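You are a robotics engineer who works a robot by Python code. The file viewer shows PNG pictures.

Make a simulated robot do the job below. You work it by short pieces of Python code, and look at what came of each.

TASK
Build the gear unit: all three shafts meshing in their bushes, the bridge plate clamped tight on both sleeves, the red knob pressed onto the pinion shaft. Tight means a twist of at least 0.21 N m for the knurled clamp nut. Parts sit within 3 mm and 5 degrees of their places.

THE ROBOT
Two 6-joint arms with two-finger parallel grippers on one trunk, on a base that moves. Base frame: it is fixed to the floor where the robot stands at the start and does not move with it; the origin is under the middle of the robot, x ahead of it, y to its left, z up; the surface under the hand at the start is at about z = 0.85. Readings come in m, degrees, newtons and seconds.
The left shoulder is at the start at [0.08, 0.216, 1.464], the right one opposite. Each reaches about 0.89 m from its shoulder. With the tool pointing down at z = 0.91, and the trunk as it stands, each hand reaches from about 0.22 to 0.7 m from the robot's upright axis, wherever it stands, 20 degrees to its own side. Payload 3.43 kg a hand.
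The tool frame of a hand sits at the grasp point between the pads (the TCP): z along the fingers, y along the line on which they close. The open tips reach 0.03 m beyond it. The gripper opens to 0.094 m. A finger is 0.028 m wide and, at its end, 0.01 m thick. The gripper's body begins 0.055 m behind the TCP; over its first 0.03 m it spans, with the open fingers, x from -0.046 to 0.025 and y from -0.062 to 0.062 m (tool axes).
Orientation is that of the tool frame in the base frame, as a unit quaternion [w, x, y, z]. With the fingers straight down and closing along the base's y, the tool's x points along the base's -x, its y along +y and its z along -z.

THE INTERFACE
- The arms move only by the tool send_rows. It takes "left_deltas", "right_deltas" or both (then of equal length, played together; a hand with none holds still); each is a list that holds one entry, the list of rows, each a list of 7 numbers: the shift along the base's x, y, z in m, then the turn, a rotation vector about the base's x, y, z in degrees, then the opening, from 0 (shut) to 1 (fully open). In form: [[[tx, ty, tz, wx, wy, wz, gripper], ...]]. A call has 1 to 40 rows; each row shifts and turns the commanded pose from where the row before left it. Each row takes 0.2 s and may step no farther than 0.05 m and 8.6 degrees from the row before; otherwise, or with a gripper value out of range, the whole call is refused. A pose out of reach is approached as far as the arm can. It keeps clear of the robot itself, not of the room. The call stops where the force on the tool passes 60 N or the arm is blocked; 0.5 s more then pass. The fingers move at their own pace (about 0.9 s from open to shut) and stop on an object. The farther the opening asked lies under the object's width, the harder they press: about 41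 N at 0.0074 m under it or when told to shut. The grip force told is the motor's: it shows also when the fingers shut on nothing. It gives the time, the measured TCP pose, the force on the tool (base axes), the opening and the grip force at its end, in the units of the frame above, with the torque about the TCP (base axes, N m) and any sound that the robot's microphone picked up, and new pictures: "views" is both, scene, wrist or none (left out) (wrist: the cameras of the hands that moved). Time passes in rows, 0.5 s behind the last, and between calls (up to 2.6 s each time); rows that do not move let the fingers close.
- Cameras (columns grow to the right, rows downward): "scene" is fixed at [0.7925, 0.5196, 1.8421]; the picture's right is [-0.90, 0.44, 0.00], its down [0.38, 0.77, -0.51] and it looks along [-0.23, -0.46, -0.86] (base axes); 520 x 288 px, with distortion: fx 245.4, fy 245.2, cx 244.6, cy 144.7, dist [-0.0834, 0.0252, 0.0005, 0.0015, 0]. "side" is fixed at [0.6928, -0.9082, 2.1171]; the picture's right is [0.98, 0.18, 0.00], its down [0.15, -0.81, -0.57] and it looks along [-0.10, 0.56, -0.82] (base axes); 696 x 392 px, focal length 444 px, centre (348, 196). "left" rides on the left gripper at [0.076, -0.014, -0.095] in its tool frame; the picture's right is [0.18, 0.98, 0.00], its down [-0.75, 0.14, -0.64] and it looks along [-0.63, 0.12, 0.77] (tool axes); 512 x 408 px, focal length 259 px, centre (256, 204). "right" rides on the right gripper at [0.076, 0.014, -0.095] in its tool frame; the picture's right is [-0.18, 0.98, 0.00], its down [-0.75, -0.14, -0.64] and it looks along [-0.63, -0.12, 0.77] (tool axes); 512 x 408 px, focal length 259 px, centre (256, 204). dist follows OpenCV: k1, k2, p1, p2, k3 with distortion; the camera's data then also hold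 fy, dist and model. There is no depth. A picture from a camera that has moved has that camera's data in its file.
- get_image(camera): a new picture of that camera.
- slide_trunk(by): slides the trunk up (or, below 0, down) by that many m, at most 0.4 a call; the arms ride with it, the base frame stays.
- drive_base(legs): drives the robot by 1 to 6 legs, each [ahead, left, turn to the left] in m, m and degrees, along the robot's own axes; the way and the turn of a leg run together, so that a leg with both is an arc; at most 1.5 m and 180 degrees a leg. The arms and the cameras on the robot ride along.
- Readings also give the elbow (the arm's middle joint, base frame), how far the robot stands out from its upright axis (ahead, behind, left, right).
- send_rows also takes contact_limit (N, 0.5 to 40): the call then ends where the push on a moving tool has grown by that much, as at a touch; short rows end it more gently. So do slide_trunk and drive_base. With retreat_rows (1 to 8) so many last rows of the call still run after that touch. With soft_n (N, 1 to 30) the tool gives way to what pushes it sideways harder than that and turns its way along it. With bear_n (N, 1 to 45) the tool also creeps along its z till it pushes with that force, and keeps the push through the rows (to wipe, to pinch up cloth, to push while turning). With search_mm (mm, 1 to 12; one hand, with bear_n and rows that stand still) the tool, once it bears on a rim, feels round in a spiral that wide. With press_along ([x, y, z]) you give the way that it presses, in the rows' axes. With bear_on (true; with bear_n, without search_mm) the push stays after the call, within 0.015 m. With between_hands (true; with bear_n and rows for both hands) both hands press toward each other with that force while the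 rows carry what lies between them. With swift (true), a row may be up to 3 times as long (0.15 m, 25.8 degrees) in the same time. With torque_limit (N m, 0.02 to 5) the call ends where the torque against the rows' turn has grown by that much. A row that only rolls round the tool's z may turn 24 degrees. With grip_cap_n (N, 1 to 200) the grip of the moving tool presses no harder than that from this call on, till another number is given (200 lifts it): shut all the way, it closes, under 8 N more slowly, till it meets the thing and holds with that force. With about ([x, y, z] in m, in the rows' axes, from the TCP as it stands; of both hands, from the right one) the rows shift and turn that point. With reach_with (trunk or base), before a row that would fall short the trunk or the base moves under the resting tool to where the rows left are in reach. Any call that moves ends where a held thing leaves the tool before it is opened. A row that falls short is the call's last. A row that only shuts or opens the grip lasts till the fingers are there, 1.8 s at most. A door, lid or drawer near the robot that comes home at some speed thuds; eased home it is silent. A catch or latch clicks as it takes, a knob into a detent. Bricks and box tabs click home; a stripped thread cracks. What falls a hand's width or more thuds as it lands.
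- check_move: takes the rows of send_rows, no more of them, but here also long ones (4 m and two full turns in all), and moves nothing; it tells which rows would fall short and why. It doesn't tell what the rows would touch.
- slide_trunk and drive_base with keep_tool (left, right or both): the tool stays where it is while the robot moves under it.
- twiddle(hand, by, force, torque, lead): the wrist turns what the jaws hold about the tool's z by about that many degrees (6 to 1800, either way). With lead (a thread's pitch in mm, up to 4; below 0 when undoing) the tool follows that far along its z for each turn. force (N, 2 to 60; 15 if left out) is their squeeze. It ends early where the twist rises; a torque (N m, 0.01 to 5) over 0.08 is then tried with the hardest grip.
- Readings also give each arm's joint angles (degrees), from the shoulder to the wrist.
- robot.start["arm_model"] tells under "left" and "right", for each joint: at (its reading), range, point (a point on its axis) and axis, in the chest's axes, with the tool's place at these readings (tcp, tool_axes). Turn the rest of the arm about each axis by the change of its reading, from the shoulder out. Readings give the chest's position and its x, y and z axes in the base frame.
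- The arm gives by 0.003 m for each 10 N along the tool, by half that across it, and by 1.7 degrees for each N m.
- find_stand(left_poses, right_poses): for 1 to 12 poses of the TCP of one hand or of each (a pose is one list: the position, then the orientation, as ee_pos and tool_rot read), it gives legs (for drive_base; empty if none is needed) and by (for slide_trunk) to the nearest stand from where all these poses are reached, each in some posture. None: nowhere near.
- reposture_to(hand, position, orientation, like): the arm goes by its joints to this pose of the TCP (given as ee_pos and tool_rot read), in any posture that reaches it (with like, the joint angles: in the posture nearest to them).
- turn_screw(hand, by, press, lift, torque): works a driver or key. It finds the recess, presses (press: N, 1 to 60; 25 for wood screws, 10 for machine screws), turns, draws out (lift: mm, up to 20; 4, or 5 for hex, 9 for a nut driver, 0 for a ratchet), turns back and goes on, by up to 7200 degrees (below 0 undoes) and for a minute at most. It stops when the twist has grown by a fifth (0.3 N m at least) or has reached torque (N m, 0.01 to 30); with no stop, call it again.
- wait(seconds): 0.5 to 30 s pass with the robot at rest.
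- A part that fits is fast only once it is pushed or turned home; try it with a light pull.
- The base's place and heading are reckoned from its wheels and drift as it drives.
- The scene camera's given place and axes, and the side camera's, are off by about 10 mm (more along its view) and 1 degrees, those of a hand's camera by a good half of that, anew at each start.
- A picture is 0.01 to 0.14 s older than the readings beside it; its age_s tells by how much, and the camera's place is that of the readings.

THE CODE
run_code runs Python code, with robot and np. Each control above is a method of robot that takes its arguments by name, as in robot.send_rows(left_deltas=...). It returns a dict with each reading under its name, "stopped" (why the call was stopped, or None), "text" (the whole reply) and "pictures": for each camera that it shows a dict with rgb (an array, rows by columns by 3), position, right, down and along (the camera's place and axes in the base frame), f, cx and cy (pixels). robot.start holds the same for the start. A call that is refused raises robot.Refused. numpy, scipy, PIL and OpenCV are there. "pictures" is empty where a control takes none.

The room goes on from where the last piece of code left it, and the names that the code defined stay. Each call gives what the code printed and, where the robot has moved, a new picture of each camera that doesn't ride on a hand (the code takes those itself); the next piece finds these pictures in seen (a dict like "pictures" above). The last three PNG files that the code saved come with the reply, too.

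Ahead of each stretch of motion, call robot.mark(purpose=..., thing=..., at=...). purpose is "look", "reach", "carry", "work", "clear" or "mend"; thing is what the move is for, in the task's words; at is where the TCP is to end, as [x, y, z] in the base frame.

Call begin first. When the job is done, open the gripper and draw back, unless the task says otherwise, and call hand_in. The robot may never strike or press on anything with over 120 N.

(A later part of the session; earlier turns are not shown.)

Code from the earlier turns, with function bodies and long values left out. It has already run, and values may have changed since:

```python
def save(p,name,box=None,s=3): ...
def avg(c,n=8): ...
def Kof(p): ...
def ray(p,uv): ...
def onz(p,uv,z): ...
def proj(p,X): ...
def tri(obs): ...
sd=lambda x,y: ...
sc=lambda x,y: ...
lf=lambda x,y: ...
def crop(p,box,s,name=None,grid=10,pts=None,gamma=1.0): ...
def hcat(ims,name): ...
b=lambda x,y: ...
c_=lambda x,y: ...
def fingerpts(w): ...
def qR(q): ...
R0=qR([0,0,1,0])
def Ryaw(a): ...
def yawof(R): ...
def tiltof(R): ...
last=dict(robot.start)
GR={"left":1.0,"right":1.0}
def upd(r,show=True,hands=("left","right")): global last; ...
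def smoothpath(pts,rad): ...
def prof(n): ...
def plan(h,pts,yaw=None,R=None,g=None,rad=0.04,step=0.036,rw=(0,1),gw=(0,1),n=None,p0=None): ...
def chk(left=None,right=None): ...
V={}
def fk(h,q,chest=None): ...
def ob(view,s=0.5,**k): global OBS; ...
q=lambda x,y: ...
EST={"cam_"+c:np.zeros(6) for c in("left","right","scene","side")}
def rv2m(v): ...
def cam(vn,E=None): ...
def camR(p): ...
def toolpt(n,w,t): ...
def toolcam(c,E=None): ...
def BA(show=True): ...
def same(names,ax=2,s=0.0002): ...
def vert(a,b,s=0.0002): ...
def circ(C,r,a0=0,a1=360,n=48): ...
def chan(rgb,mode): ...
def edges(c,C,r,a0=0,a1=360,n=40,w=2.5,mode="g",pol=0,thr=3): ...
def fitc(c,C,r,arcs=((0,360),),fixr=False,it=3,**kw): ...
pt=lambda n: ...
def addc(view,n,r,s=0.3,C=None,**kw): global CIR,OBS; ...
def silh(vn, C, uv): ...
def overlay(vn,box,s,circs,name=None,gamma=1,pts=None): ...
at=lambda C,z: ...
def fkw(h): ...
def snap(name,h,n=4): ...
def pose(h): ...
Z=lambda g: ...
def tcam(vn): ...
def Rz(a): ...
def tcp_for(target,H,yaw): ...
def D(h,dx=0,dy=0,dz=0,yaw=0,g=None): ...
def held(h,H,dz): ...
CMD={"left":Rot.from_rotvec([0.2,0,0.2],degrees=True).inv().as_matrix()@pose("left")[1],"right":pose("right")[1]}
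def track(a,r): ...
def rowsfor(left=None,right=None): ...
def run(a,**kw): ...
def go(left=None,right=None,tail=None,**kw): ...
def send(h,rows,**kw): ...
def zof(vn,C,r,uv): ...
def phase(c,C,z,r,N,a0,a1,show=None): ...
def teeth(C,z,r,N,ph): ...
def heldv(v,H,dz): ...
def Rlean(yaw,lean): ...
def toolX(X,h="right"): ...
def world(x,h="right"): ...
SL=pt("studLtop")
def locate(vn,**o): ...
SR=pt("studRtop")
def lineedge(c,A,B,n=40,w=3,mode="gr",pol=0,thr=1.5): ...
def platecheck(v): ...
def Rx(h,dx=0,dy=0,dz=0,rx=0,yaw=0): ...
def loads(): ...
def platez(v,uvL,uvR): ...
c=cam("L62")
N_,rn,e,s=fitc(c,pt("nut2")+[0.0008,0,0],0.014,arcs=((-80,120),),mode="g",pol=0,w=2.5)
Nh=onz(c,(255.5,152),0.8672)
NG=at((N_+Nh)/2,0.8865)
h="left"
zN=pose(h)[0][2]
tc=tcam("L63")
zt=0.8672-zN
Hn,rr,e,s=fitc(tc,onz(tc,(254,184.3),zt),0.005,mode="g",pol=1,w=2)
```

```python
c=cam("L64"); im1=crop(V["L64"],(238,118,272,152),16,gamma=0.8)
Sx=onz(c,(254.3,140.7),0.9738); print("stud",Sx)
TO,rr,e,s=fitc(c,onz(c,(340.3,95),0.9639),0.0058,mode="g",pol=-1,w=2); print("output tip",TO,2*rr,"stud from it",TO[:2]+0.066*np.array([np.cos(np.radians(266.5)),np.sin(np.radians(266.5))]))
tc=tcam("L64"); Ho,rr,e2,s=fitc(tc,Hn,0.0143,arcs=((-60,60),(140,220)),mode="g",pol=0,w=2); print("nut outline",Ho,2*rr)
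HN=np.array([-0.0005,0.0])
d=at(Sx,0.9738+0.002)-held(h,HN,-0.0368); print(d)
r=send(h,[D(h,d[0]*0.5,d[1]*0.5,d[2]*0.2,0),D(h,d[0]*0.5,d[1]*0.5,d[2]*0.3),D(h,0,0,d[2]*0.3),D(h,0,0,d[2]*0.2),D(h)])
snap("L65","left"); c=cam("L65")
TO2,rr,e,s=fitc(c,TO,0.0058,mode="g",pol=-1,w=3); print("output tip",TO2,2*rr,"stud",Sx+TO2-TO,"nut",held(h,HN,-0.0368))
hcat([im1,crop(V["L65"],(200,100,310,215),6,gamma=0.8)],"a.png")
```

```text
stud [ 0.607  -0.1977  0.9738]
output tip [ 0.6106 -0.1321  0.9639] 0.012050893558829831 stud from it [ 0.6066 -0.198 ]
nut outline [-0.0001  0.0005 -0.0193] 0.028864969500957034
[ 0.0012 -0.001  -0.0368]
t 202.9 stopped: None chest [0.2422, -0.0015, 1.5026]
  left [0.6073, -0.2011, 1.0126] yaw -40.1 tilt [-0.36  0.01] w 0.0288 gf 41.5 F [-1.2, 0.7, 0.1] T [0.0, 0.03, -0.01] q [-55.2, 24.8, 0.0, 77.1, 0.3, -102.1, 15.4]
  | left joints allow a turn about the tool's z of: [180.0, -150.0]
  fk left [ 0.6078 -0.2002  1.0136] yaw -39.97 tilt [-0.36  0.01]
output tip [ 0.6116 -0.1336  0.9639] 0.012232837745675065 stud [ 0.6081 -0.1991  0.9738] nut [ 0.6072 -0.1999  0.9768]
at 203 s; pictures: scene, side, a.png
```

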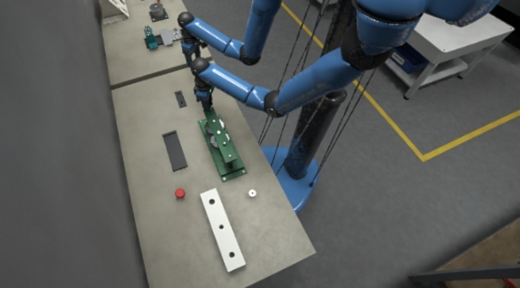

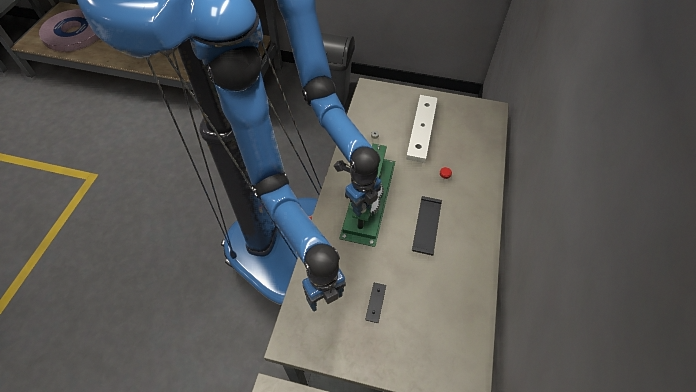

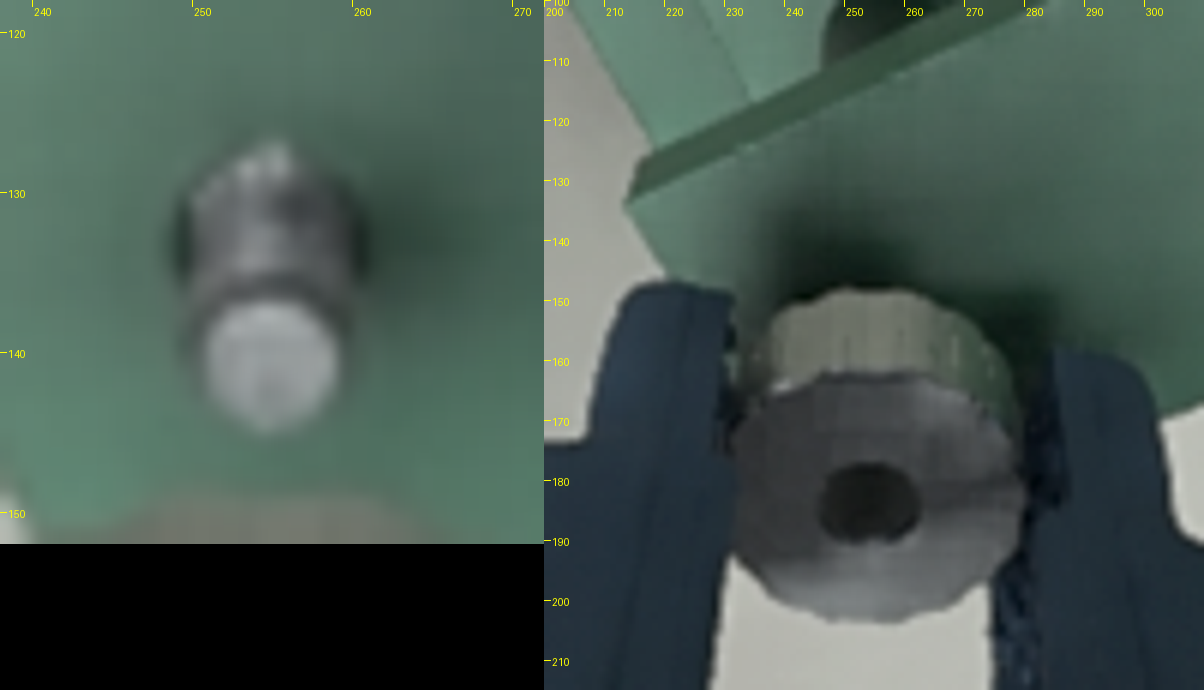

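```python
r=send(h,[[0.0004,0.0006,0,0,-0.25,0,0]]+[D(h)]*5,bear_n=4)
print("nut bottom",held(h,HN,-0.0368))
snap("L66","left"); c=cam("L66")
TO2,rr,e,s=fitc(c,TO2,0.0058,mode="g",pol=-1,w=3); print("output tip",TO2,2*rr,"stud",Sx+TO2-TO)
crop(V["L66"],(200,100,310,215),6,"a.png",gamma=0.7)
```

```text
t 204.4 stopped: None chest [0.2424, -0.0012, 1.5026]
  left [0.6086, -0.1987, 1.0044] yaw -40.0 tilt [-0.04 -0.11] w 0.0288 gf 41.1 F [-0.5, 1.0, 0.6] T [0.03, -0.01, 0.05] q [-55.2, 24.4, 0.0, 76.1, 0.1, -100.4, 15.4]
  | left joints allow a turn about the tool's z of: [180.0, -150.0]
  fk left [ 0.6082 -0.1992  1.0045] yaw -39.92 tilt [-0.03 -0.14]
nut bottom [ 0.6078 -0.199   0.9677]
output tip [ 0.6118 -0.1334  0.9639] 0.012316095380391398 stud [ 0.6083 -0.199   0.9738]
at 204 s; pictures: scene, side, a.png
```

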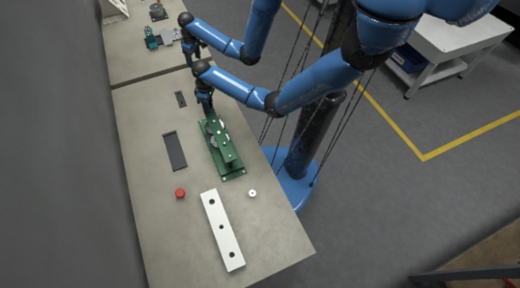

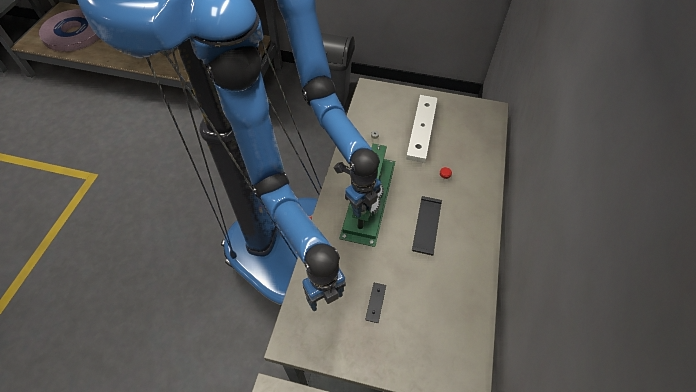

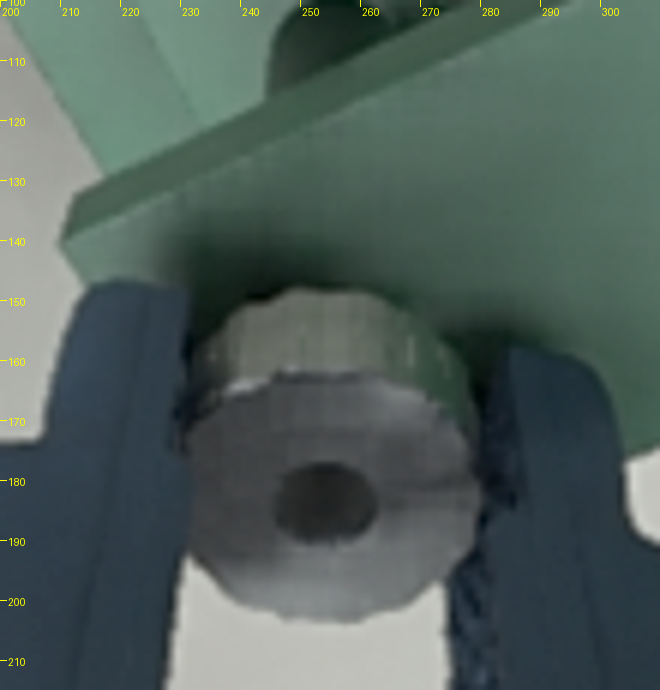

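```python
def roll(h,deg,dz=0):
    z=CMD[h][:,2]; return [0,0,dz,*(z*deg),GR[h]]
r=send(h,[D(h)]*2+[roll(h,8)]+[roll(h,16)]*9+[roll(h,8)]+[D(h)]*2,bear_n=4,torque_limit=0.15)
print("nut bottom",held(h,HN,-0.0368))
snap("L67","left"); crop(V["L67"],(150,20,400,230),4,"a.png",gamma=0.7)
```

```text
t 207.6 stopped: None chest [0.2407, -0.0008, 1.5026]
  left [0.6046, -0.1985, 1.0036] yaw 160.2 tilt [-0.09  0.13] w 0.0288 gf 41.3 F [-4.8, 3.6, 3.4] T [0.1, 0.19, 0.01] q [-55.3, 24.4, 0.0, 75.9, 0.1, -100.6, -144.5]
  | left joints allow a turn about the tool's z of: [20.0, -310.0]
  fk left [ 0.6057 -0.1986  1.0039] yaw 160.07 tilt [-0.19  0.16]
nut bottom [ 0.606  -0.1987  0.9671]
at 208 s; pictures: scene, side, a.png
```

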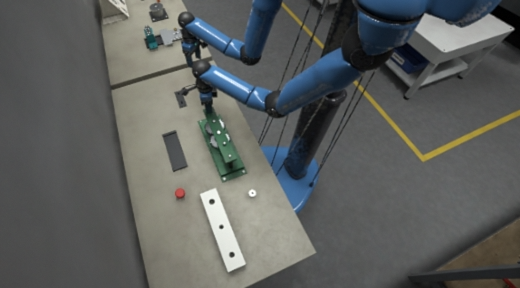

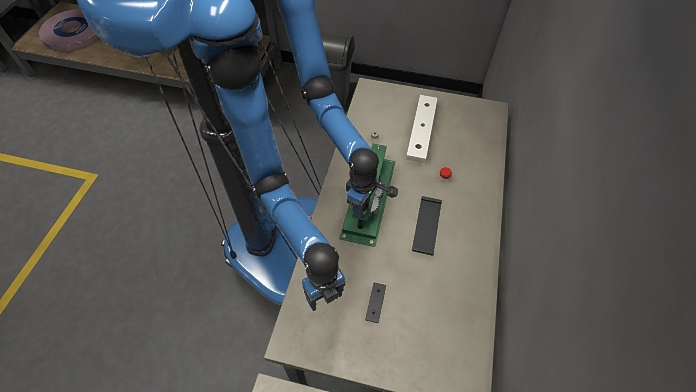

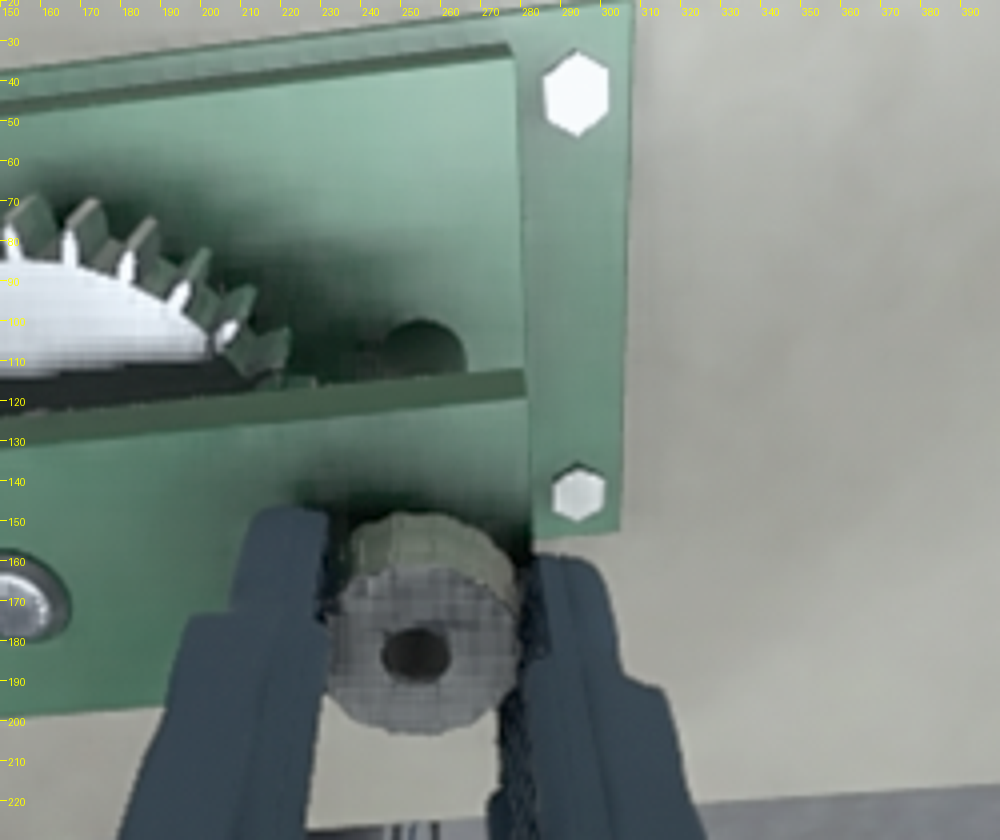

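```python
robot.mark(purpose="work",thing="knurled clamp nut",at=list(at(SR,0.997)))
r=send(h,[D(h,-0.0004,0.0003,0.0008)])
r=robot.twiddle(hand="left",by=1080,force=15,torque=0.3,lead=1.25); upd(r,hands=["left"]); CMD[h]=pose(h)[1]; GR[h]=last["left_width"]/0.094
print(pose(h)[0],[k for k in r if not k.startswith(("left_","right_"))])
snap("L68","left"); crop(V["L68"],(150,20,400,230),4,"a.png",gamma=0.7)
```

```text
t 208.1 stopped: None chest [0.2406, -0.0005, 1.5028]
  left [0.6046, -0.1985, 1.0036] yaw 160.0 tilt [-0.21  0.15] w 0.0288 gf 40.9 F [-3.6, 1.8, 1.5] T [0.08, 0.18, 0.01] q [-55.3, 24.3, 0.0, 76.2, 0.1, -100.7, -144.7]
  | left joints allow a turn about the tool's z of: [20.0, -310.0]
  fk left [ 0.6052 -0.1979  1.0047] yaw 159.87 tilt [-0.16  0.1 ]
t 268.1 stopped: None chest [0.241, -0.0012, 1.5021]
  left [0.6066, -0.1975, 0.9992] yaw 159.5 tilt [-0.33 -0.52] w 0.0456 gf 0.2 F [0.6, -0.3, -0.7] T [0.01, -0.02, -0.01] q [-55.0, 24.1, 0.0, 75.9, 0.6, -99.8, -145.3]
  | fingers rolled: 900.0
  | strokes: 6
[ 0.6063 -0.1983  1.0003] ['stopped', 'text', 'time_s', 'trunk travel left (down, up)', 'robot x, y, heading', 'stands out', 'chest position', 'chest axes', 'fingers rolled', 'strokes', 'pictures']
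at 268 s; pictures: scene, side, a.png
```

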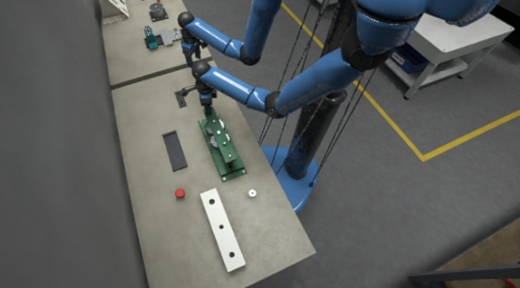

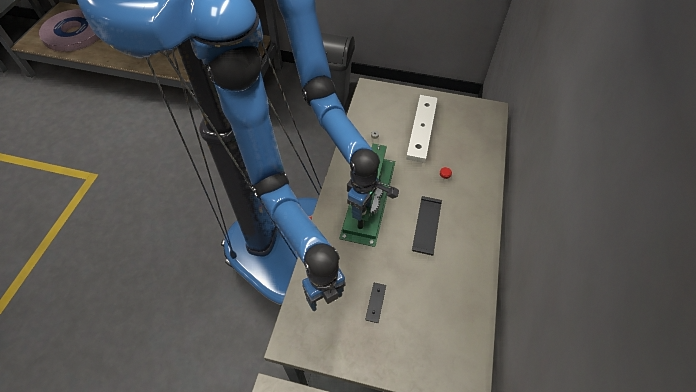

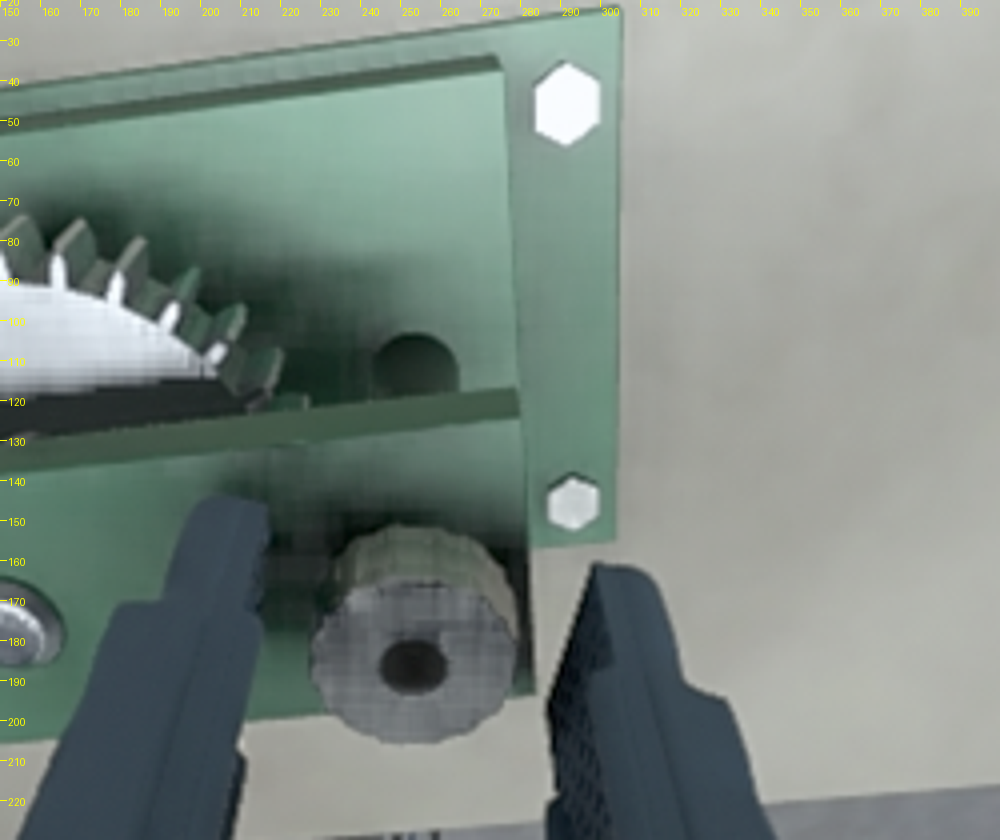

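```python
k4=lambda x,y:(150+x/4,20+y/4)
def nutz(v,uv,stud):
    c=cam(v); z,off=silh(v,pt(stud),uv); C_,rr,e,s=fitc(c,at(pt(stud),z),0.0145,mode="g",pol=0,w=1.5,arcs=((0,360),)); print(v,"nut top z %.4f off %.4f"%(z,off)); return z
locate("L67",boltRf=k4(576,94),boltRn=k4(578,494),flRf=k4(635,3),flRn=k4(620,530),topRf=k4(512,57))
locate("L68",boltRf=k4(567,104),boltRn=k4(573,503),flRf=k4(623,8),flRn=k4(616,541),topRf=k4(501,70))
nutz("L67",k4(415,656),"studRtop");nutz("L68",k4(413,667),"studRtop")
for v,uv in(("L67",k4(527,398)),("L68",k4(520,417))): print("plate corner",onz(cam(v),uv,0.9597))
hcat([crop(V[v],(220,135,295,215),8,gamma=0.7) for v in("L67","L68")],"a.png")
```

```text
view shift [ 0.0008  0.0002  0.0004  0.0001 -0.0001 -0.    ] res px [ 0.1  0.1  0.2  0.1 -0.5 -1.3 -0.5  0.3  0.4  0. ]
view shift [ 0.0019 -0.0004  0.0001 -0.     -0.0001  0.    ] res px [-0.2  0.2  0.4  0.4 -0.2 -0.3 -0.4 -0.1  0.5 -0.2]
L67 nut top z 0.9860 off 0.0002
L68 nut top z 0.9823 off 0.0002
plate corner [ 0.6305 -0.2183  0.9597]
plate corner [ 0.6309 -0.218   0.9597]
at 268 s; pictures: a.png
```

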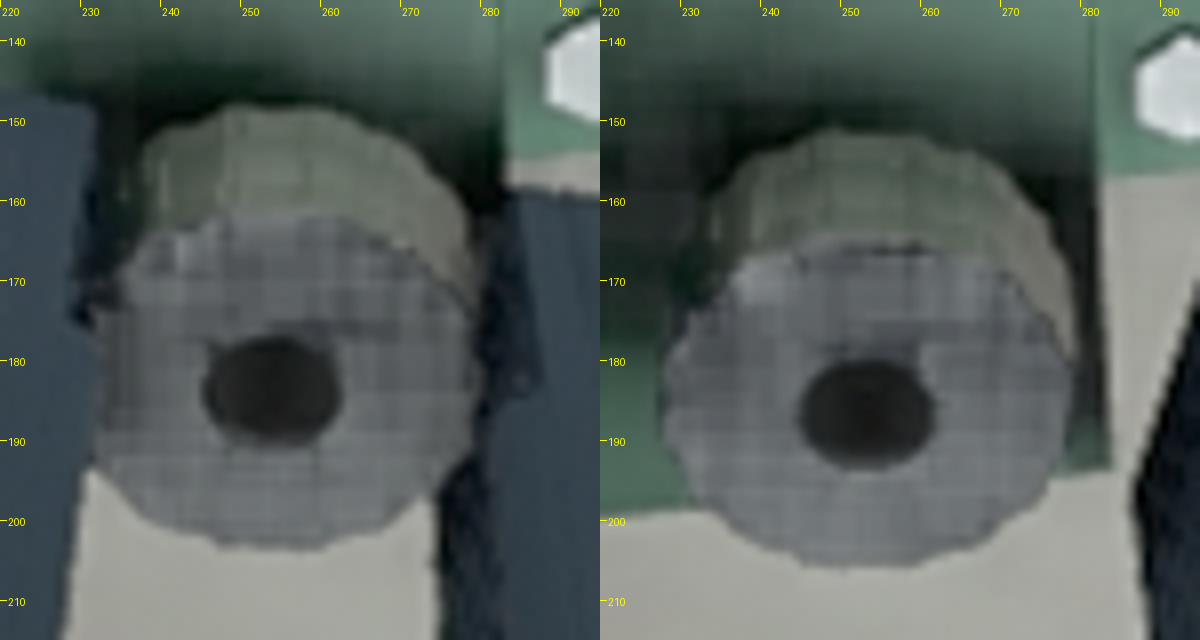

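```python
def tw(by=1080,torque=0.3,lead=1.25):
    r=robot.twiddle(hand="left",by=by,force=15,torque=torque,lead=lead); upd(r,hands=["left"]); CMD[h]=pose(h)[1]; GR[h]=last["left_width"]/0.094; print(pose(h)[0]); return r
r=tw()
snap("L69","left"); crop(V["L69"],(150,20,400,230),4,"a.png",gamma=0.7)
```

```text
t 315.7 stopped: the twist at the wrist rose to the torque asked for chest [0.241, -0.0012, 1.5021]
  left [0.6063, -0.1977, 0.9993] yaw -168.7 tilt [-1.14 -0.11] w 0.0457 gf 0.1 F [0.0, 0.0, -0.5] T [0.01, 0.02, 0.0] q [-54.9, 24.6, 0.0, 75.0, 0.9, -100.1, -113.6]
  | fingers rolled: 500.0
  | strokes: 5
  | stopped: the twist at the wrist rose to the torque asked for
[ 0.6063 -0.1987  0.9997]
at 316 s; pictures: scene, side, a.png
```

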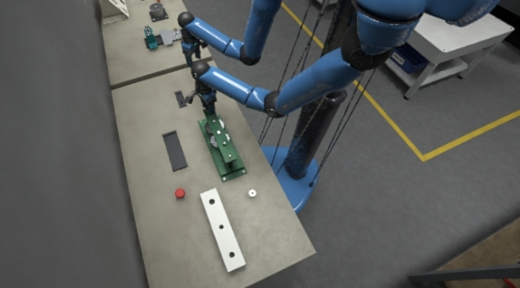

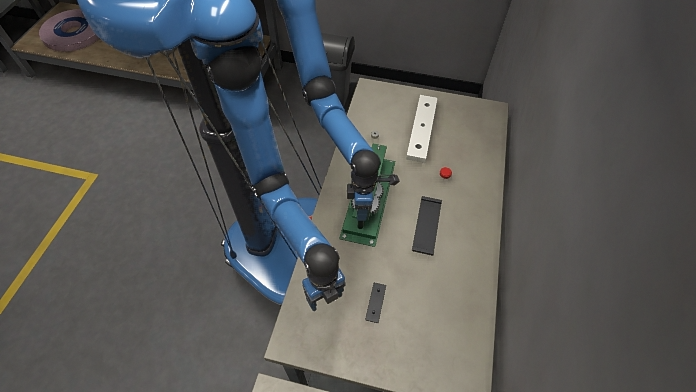

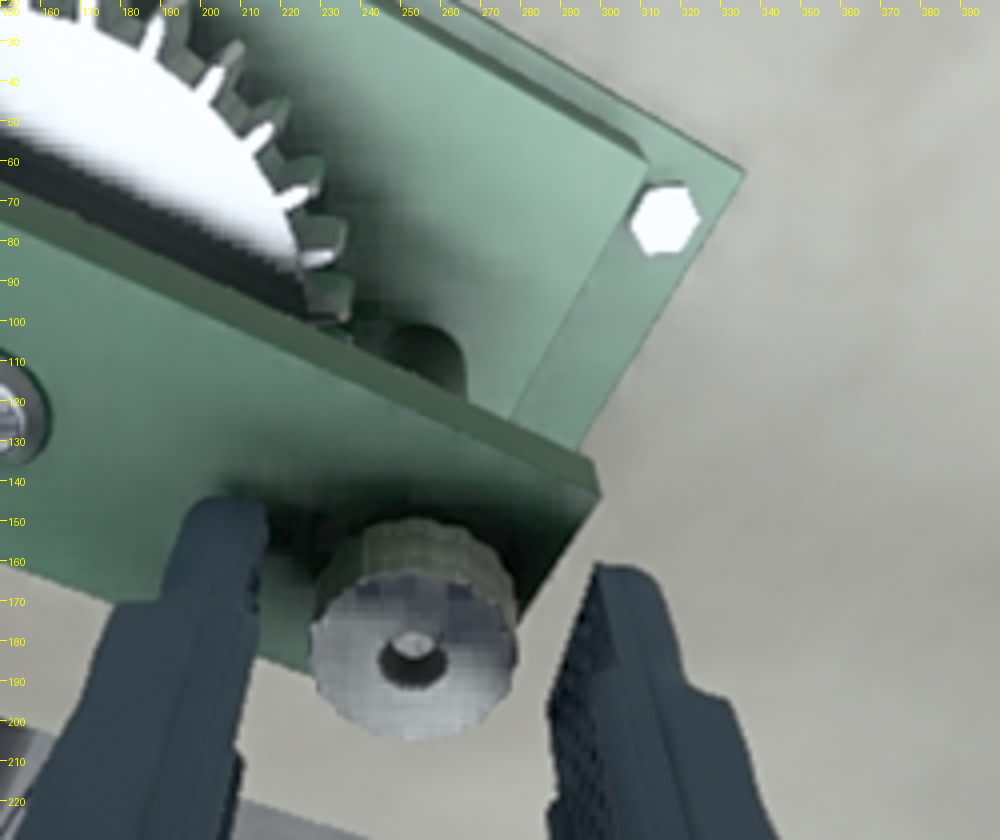

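```python
EST["p_plc"]=np.array([0.6307,-0.2182,0.9597])
locate("L69",boltRf=k4(666,220),flRf=k4(746,173),topRf=k4(650,163),plc=k4(602,497))
nutz("L69",k4(413,660),"studRtop")
for v,uv in(("L67",(255,148.2)),("L68",(253.5,151)),("L69",(254,149.4))): print(v,"nut bottom edge",zof(v,pt("studRtop"),0.0147,uv))
print("on table: bottom",zof("L62",(N_+Nh)/2,0.0147,(255.7,123)),"in hand",zof("L63",held_:=V["L63"]["fk"][0]+V["L63"]["fk"][1]@R0.T@np.array([-0.0004,0,-0.03]),0.0147,(255,148)))
overlay("L69",(215,125,310,215),9,[(at(pt("studRtop"),0.9597),0.0147),(at(pt("studRtop"),0.9738),0.003)],"a.png",gamma=0.6)
```

```text
view shift [ 0.0012  0.0002 -0.0007 -0.0001  0.     -0.    ] res px [-0.3  0.2  0.2 -0.1  0.2  0.  -0.1 -0.3]
L69 nut top z 0.9802 off 0.0004
L67 nut bottom edge (np.float64(0.9722), np.float64(-10.6))
L68 nut bottom edge (np.float64(0.9684), np.float64(-9.6))
L69 nut bottom edge (np.float64(0.9665), np.float64(22.4))
on table: bottom (np.float64(0.853), np.float64(-148.8)) in hand (np.float64(0.8534), np.float64(-152.3))
at 316 s; pictures: a.png
```

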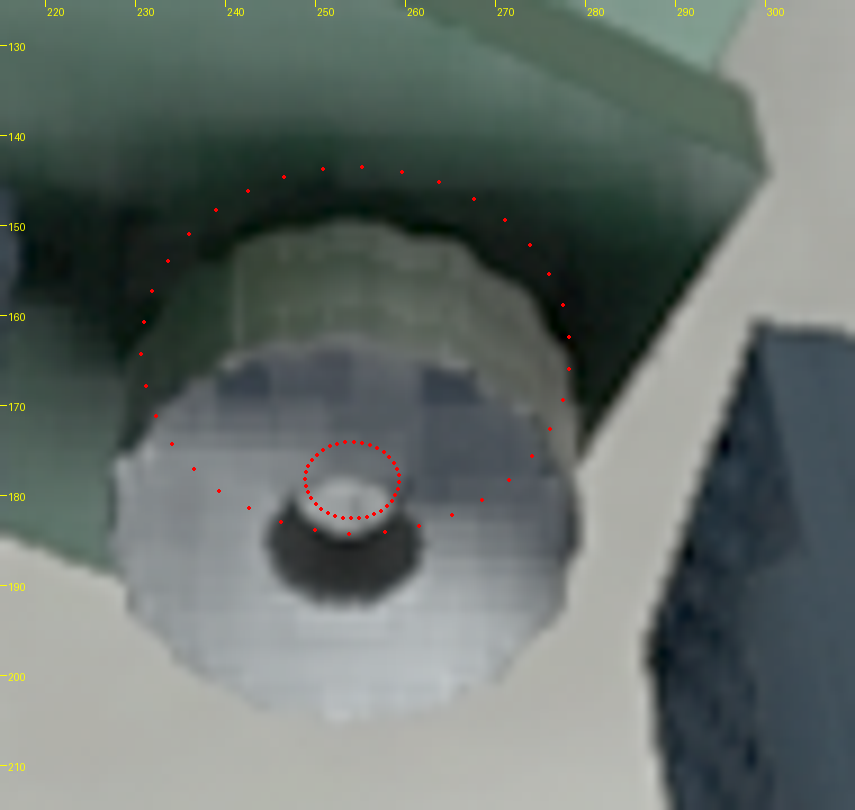

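```python
N1=pt("nut1")
robot.mark(purpose="clear",thing="knurled clamp nut",at=list(at(SR,1.03)))
r=send(h,[D(h,dz=0.012,g=0.5),D(h,dz=0.022,g=0.5)])
snap("L70","left")
robot.mark(purpose="reach",thing="second knurled clamp nut",at=list(at(N1,0.8865)))
r=go(left=dict(pts=[[0.60,0.10,1.028],at(N1,1.0),at(N1,0.925)],yaw=0,g=0.52,rad=0.05,rw=(0,0.85)),tail=dict(left=[Z(0.52)]))
snap("L71","left"); c=cam("L71")
u=proj(c,N1); N_,rn,e,s=fitc(c,N1,0.0143,arcs=((-100,100),),mode="g",pol=0,w=3); print(N1,N_,2*rn,s,len(e))
Nh,rn,e2,s=fitc(c,N_,0.0046,mode="g",pol=1,w=2); print(Nh,2*rn,s)
hcat([crop(V["L70"],(200,60,330,190),5,gamma=0.7),crop(V["L71"],(210,105,300,190),7,pts=np.vstack([e,e2]))],"a.png")
```

```text
t 316.8 stopped: None chest [0.241, -0.0011, 1.5021]
  left [0.6061, -0.197, 1.0327] yaw -168.7 tilt [-1.14 -0.11] w 0.0466 gf 0.0 F [-0.5, 0.2, -0.7] T [-0.02, -0.01, -0.01] q [-55.0, 24.9, 0.0, 80.6, 1.0, -106.0, -113.4]
  | left joints allow a turn about the tool's z of: [50.0, -280.0]
  fk left [ 0.6044 -0.1979  1.0334] yaw -168.78 tilt [-1.08 -0.13]
t 323.9 stopped: None chest [0.241, -0.001, 1.5021]
  left [0.5958, 0.213, 0.9233] yaw -0.2 tilt [0. 0.] w 0.0489 gf 0.1 F [0.0, -0.1, -0.3] T [-0.03, -0.02, 0.02] q [-0.2, -12.9, 0.0, 107.5, -0.1, -94.7, 0.1]
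  | left joints allow a turn about the tool's z of: [170.0, -170.0]
  fk left [0.5954 0.2134 0.9244] yaw -0.20 tilt [-0.1   0.11]
[0.5939 0.2141 0.8672] [0.594  0.2145 0.8672] 0.029396914549371544 0.0002963798081521022 25
[0.594  0.2147 0.8672] 0.010179024508976559 0.00010607295430392116
at 324 s; pictures: scene, side, a.png
```

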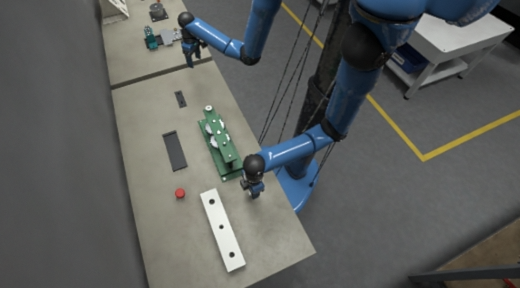

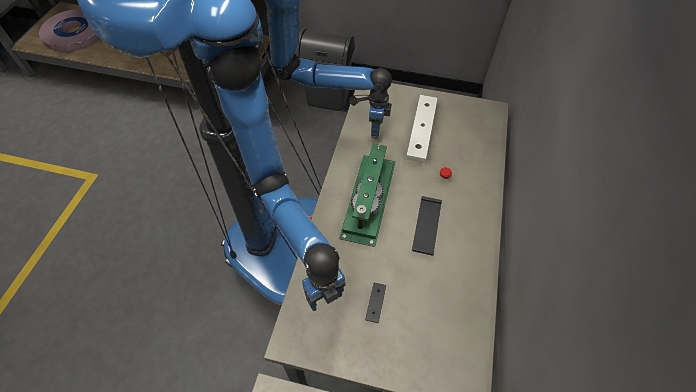

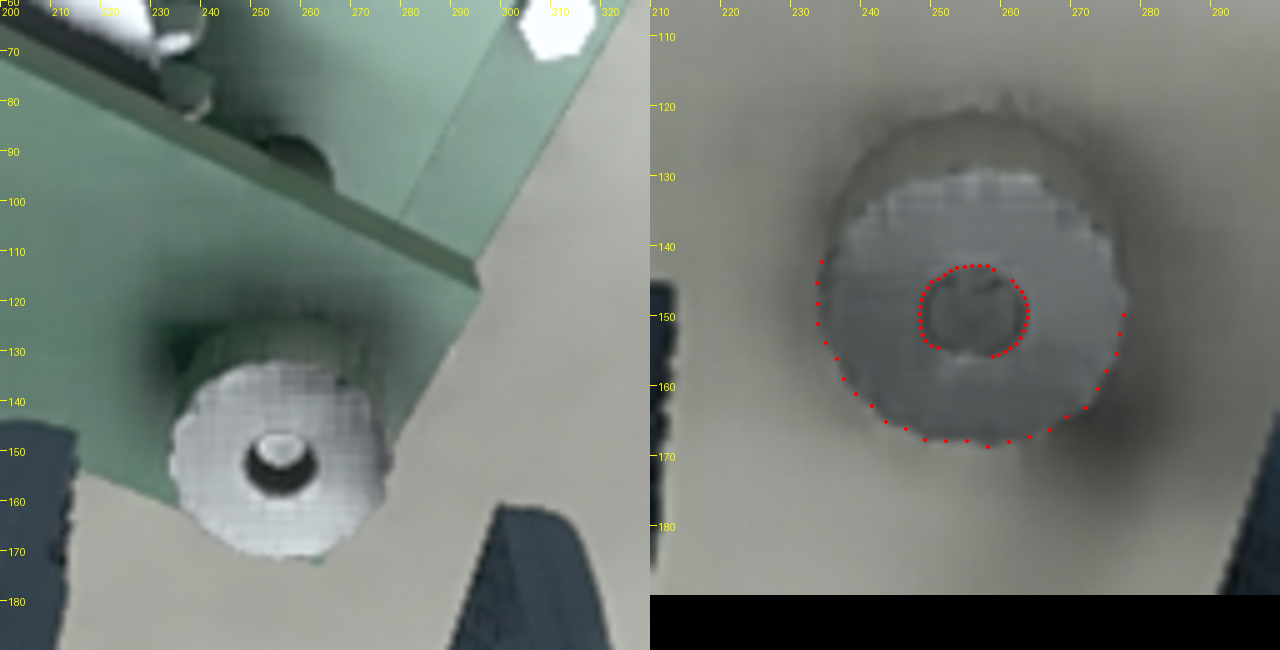

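```python
NG=np.array([0.5940,0.2146,0.8865])
r=go(left=dict(pts=[at(NG,0.91),NG],yaw=0,g=0.46,step=0.014),tail=dict(left=[Z(0.46),Z(0)]))
zN=pose(h)[0][2]; snap("L72","left")
if 0.026<last["left_width"]<0.031:
    robot.mark(purpose="carry",thing="second knurled clamp nut",at=list(at(SL,1.005)))
    r=go(left=dict(pts=[at(NG,0.95),[0.61,0.17,1.03],at(SL,1.031)+Rz(-35)@[0.007,0,0]],yaw=-35,rad=0.05),tail=dict(left=[Z(0)]*2))
    snap("L73","left")
    overlay("L73",(0,40,330,300),3.8,[(SL,0.003),(pt("tipP"),0.004),(at(SR,0.9597),0.0147)],"a.png",gamma=0.8)
    crop(V["L73"],(215,115,295,210),9,"b.png",gamma=0.8)
```

```text
t 326.2 stopped: None chest [0.2409, -0.001, 1.5021]
  left [0.5937, 0.2131, 0.8842] yaw -0.2 tilt [ 0.11 -0.11] w 0.0289 gf 41.3 F [0.5, 0.6, 0.4] T [-0.02, 0.02, -0.02] q [0.1, -12.7, 0.0, 100.4, 0.2, -87.4, -0.2]
  | left joints allow a turn about the tool's z of: [170.0, -170.0]
  fk left [0.5944 0.2137 0.8859] yaw -0.20 tilt [ 0.31 -0.2 ]
t 328.7 stopped: None chest [0.241, -0.0009, 1.5021]
  left [0.6275, 0.0624, 1.031] yaw -34.8 tilt [ 0.15 -0.29] w 0.0289 gf 40.9 F [0.0, 0.0, -1.3] T [-0.03, -0.04, -0.02] q [-26.3, -0.1, 0.0, 114.1, 0.1, -113.8, -8.4]
  | left joints allow a turn about the tool's z of: [160.0, -180.0]
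  fk left [0.6275 0.0621 1.0302] yaw -34.85 tilt [ 0.14 -0.17]
at 329 s; pictures: scene, side, a.png, b.png
```

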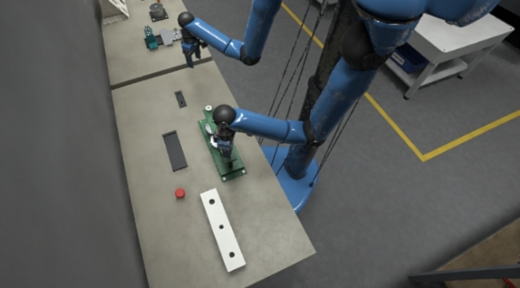

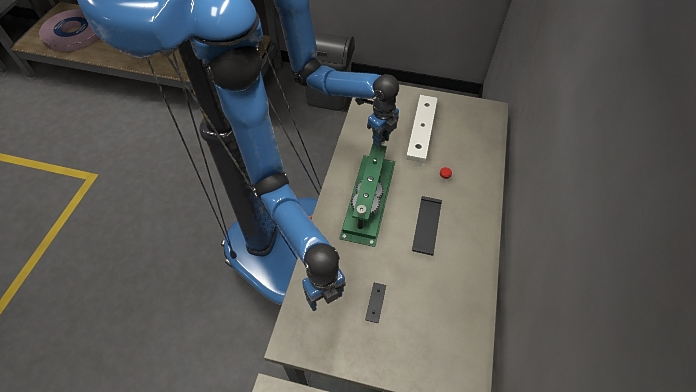

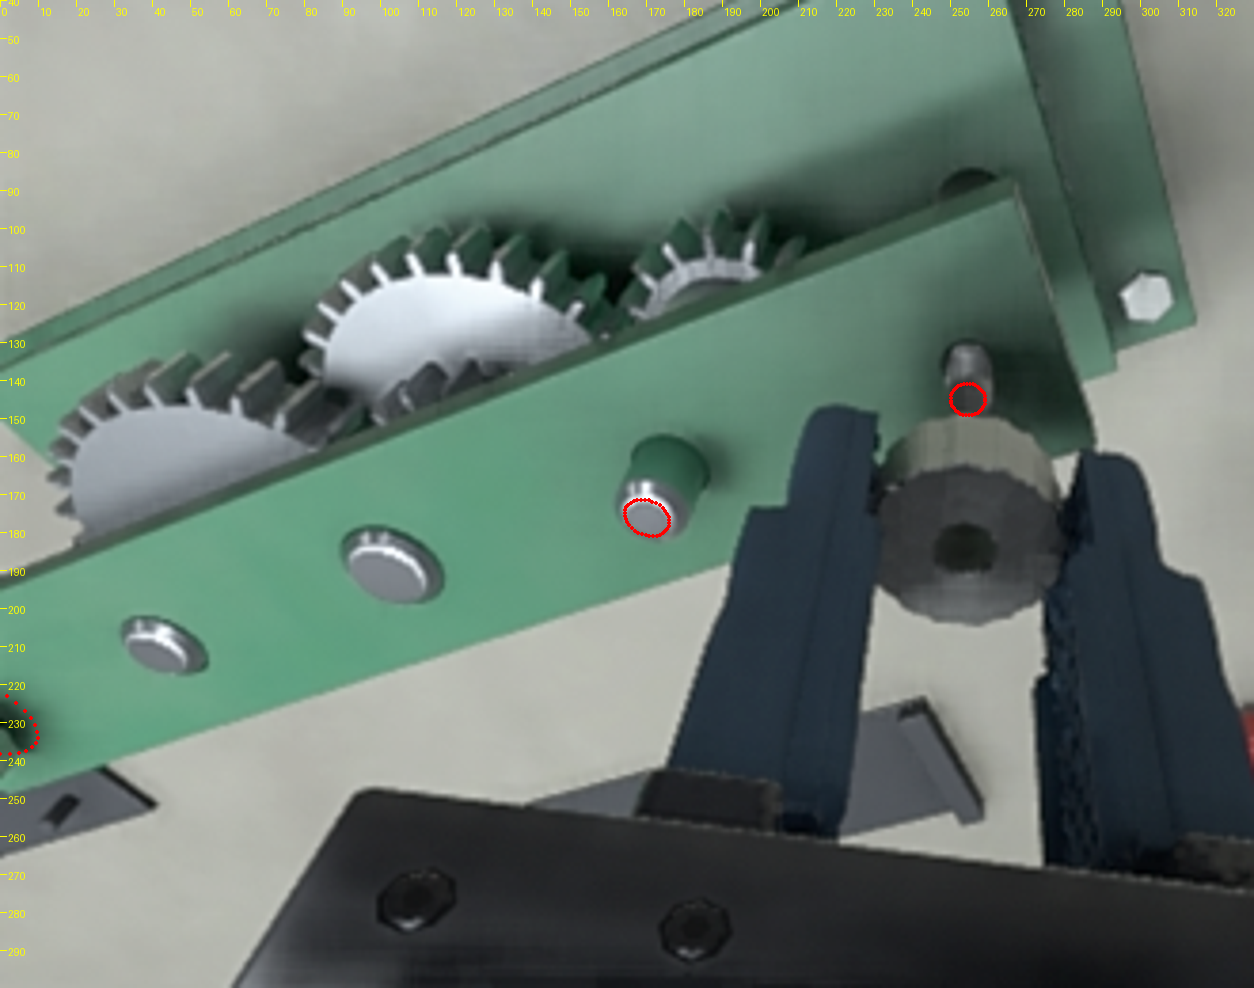

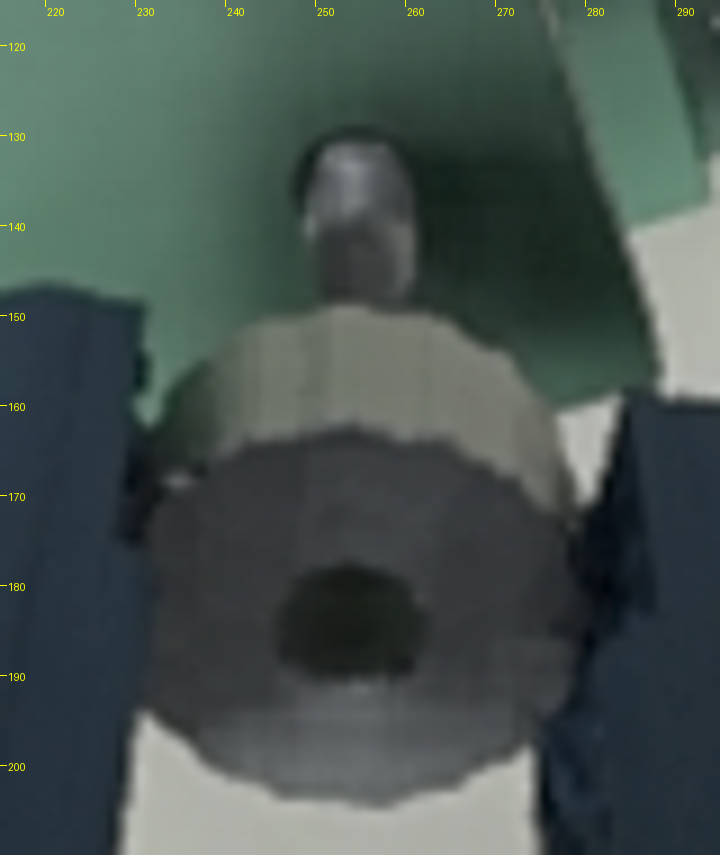

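```python
c=cam("L73"); Sx=onz(c,(254.8,145.3),0.9738); dzN=0.8497-zN
HN=onz(tcam("L73"),(254,184.6),0.8672-zN)[:2]; print("stud",Sx,"held",HN)
TP,rr,e,s=fitc(c,pt("tipP"),0.0042,mode="g",pol=0,w=2,arcs=((80,240),),fixr=True); TC,rr,e,s=fitc(c,onz(c,(102,191),0.9639),0.0075,mode="g",pol=0,w=1.5); print(TP,TC)
Cn0=onz(c,(267,91.5),0.9597)
d=at(Sx,0.9738+0.002)-held(h,HN,dzN); print(d)
r=send(h,[D(h,d[0]*0.5,d[1]*0.5,d[2]*0.15),D(h,d[0]*0.4,d[1]*0.4,d[2]*0.3),D(h,d[0]*0.1,d[1]*0.1,d[2]*0.35),D(h,0,0,d[2]*0.2),D(h)])
snap("L74","left"); c=cam("L74")
TP2,rr,e,s=fitc(c,TP,0.0042,mode="g",pol=0,w=2,arcs=((80,240),),fixr=True); TC2,rr,e2,s=fitc(c,TC,0.0075,mode="g",pol=0,w=2); print(TP2-TP,TC2-TC,"nut-stud",held(h,HN,dzN)-Sx)
crop(V["L74"],(70,90,310,235),5,"a.png",gamma=0.8,pts=np.vstack([e,e2,proj(c,Cn0)]))
```

```text
stud [0.6233 0.0643 0.9738] held [-0.0002  0.0003]
[0.6175 0.0029 0.9793] [ 0.6152 -0.0669  0.9639]
[-0.0042  0.002  -0.0182]
t 329.8 stopped: None chest [0.2411, -0.0011, 1.5021]
  left [0.6252, 0.0642, 1.0124] yaw -34.8 tilt [ 0.15 -0.29] w 0.0289 gf 40.3 F [0.0, -0.2, -1.0] T [0.0, -0.02, 0.03] q [-26.4, -1.6, 0.0, 112.4, 0.1, -110.6, -8.3]
  | left joints allow a turn about the tool's z of: [160.0, -180.0]
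  fk left [0.6231 0.0634 1.0122] yaw -34.84 tilt [ 0.14 -0.17]
[-0.0001  0.0001  0.    ] [-0.0001  0.0001  0.    ] nut-stud [-0.0001 -0.0006  0.0022]
at 330 s; pictures: scene, side, a.png
```

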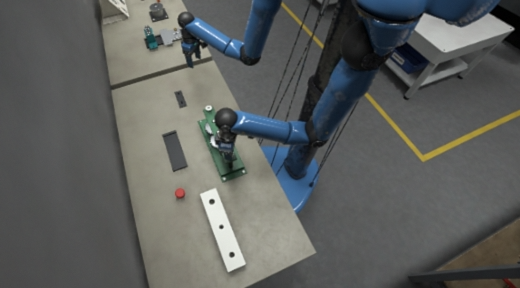

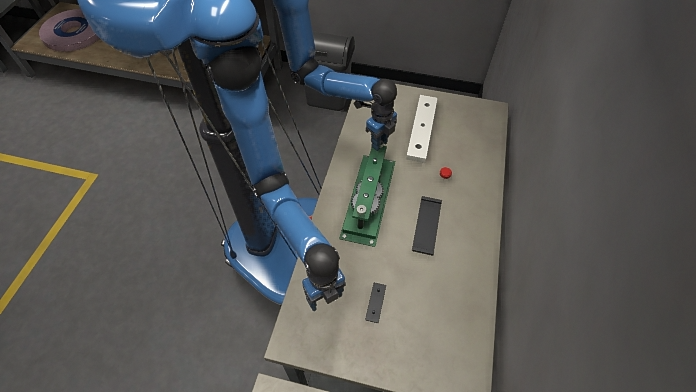

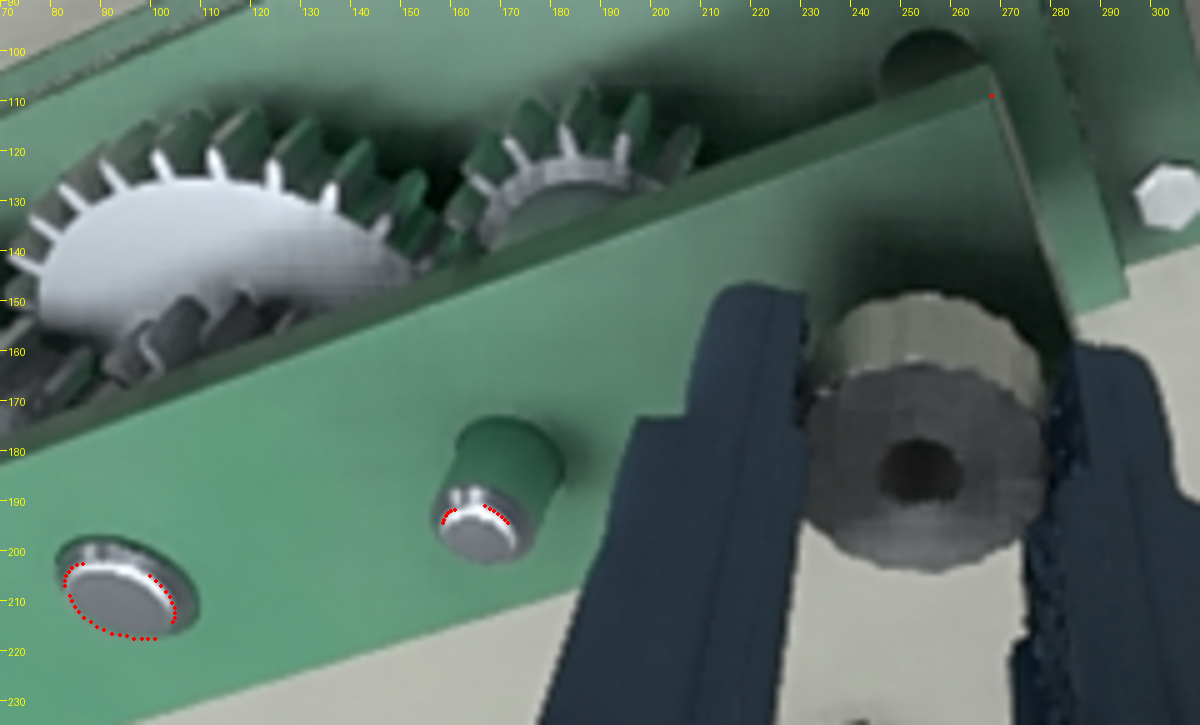

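```python
r=send(h,[D(h,0,0.0007)]+[D(h)]*6,bear_n=4)
nb=held(h,HN,dzN); print("nut bottom",nb)
if nb[2]<0.9705:
    robot.mark(purpose="work",thing="second knurled clamp nut",at=list(at(SL,0.997)))
    r=send(h,[roll(h,8)]+[roll(h,16)]*8+[roll(h,6)]+[D(h)]*2,bear_n=4,torque_limit=0.15)
    print("nut bottom",held(h,HN,dzN))
snap("L75","left"); crop(V["L75"],(150,20,400,230),4,"a.png",gamma=0.7)
```

```text
t 331.5 stopped: None chest [0.2406, -0.0011, 1.5021]
  left [0.6228, 0.0648, 1.004] yaw -34.8 tilt [ 0.26 -0.32] w 0.0289 gf 40.9 F [-0.5, -0.3, 1.4] T [-0.03, 0.01, 0.01] q [-26.2, -2.0, 0.0, 111.3, 0.2, -109.0, -8.5]
  | left joints allow a turn about the tool's z of: [160.0, -180.0]
  fk left [0.6229 0.0643 1.004 ] yaw -34.87 tilt [ 0.2 -0.3]
nut bottom [0.6231 0.0645 0.9678]
t 334.1 stopped: None chest [0.2395, -0.0018, 1.5027]
  left [0.6217, 0.0642, 1.0024] yaw -177.0 tilt [-0.11 -0.  ] w 0.0289 gf 41.2 F [-6.5, 0.9, 0.7] T [0.13, 0.14, 0.02] q [-26.3, -2.0, 0.0, 111.1, 0.1, -109.2, -150.5]
  | left joints allow a turn about the tool's z of: [20.0, -320.0]
  fk left [0.6212 0.0638 1.0039] yaw -176.94 tilt [-0.06 -0.04]
nut bottom [0.6214 0.0635 0.9676]
at 334 s; pictures: scene, side, a.png
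```

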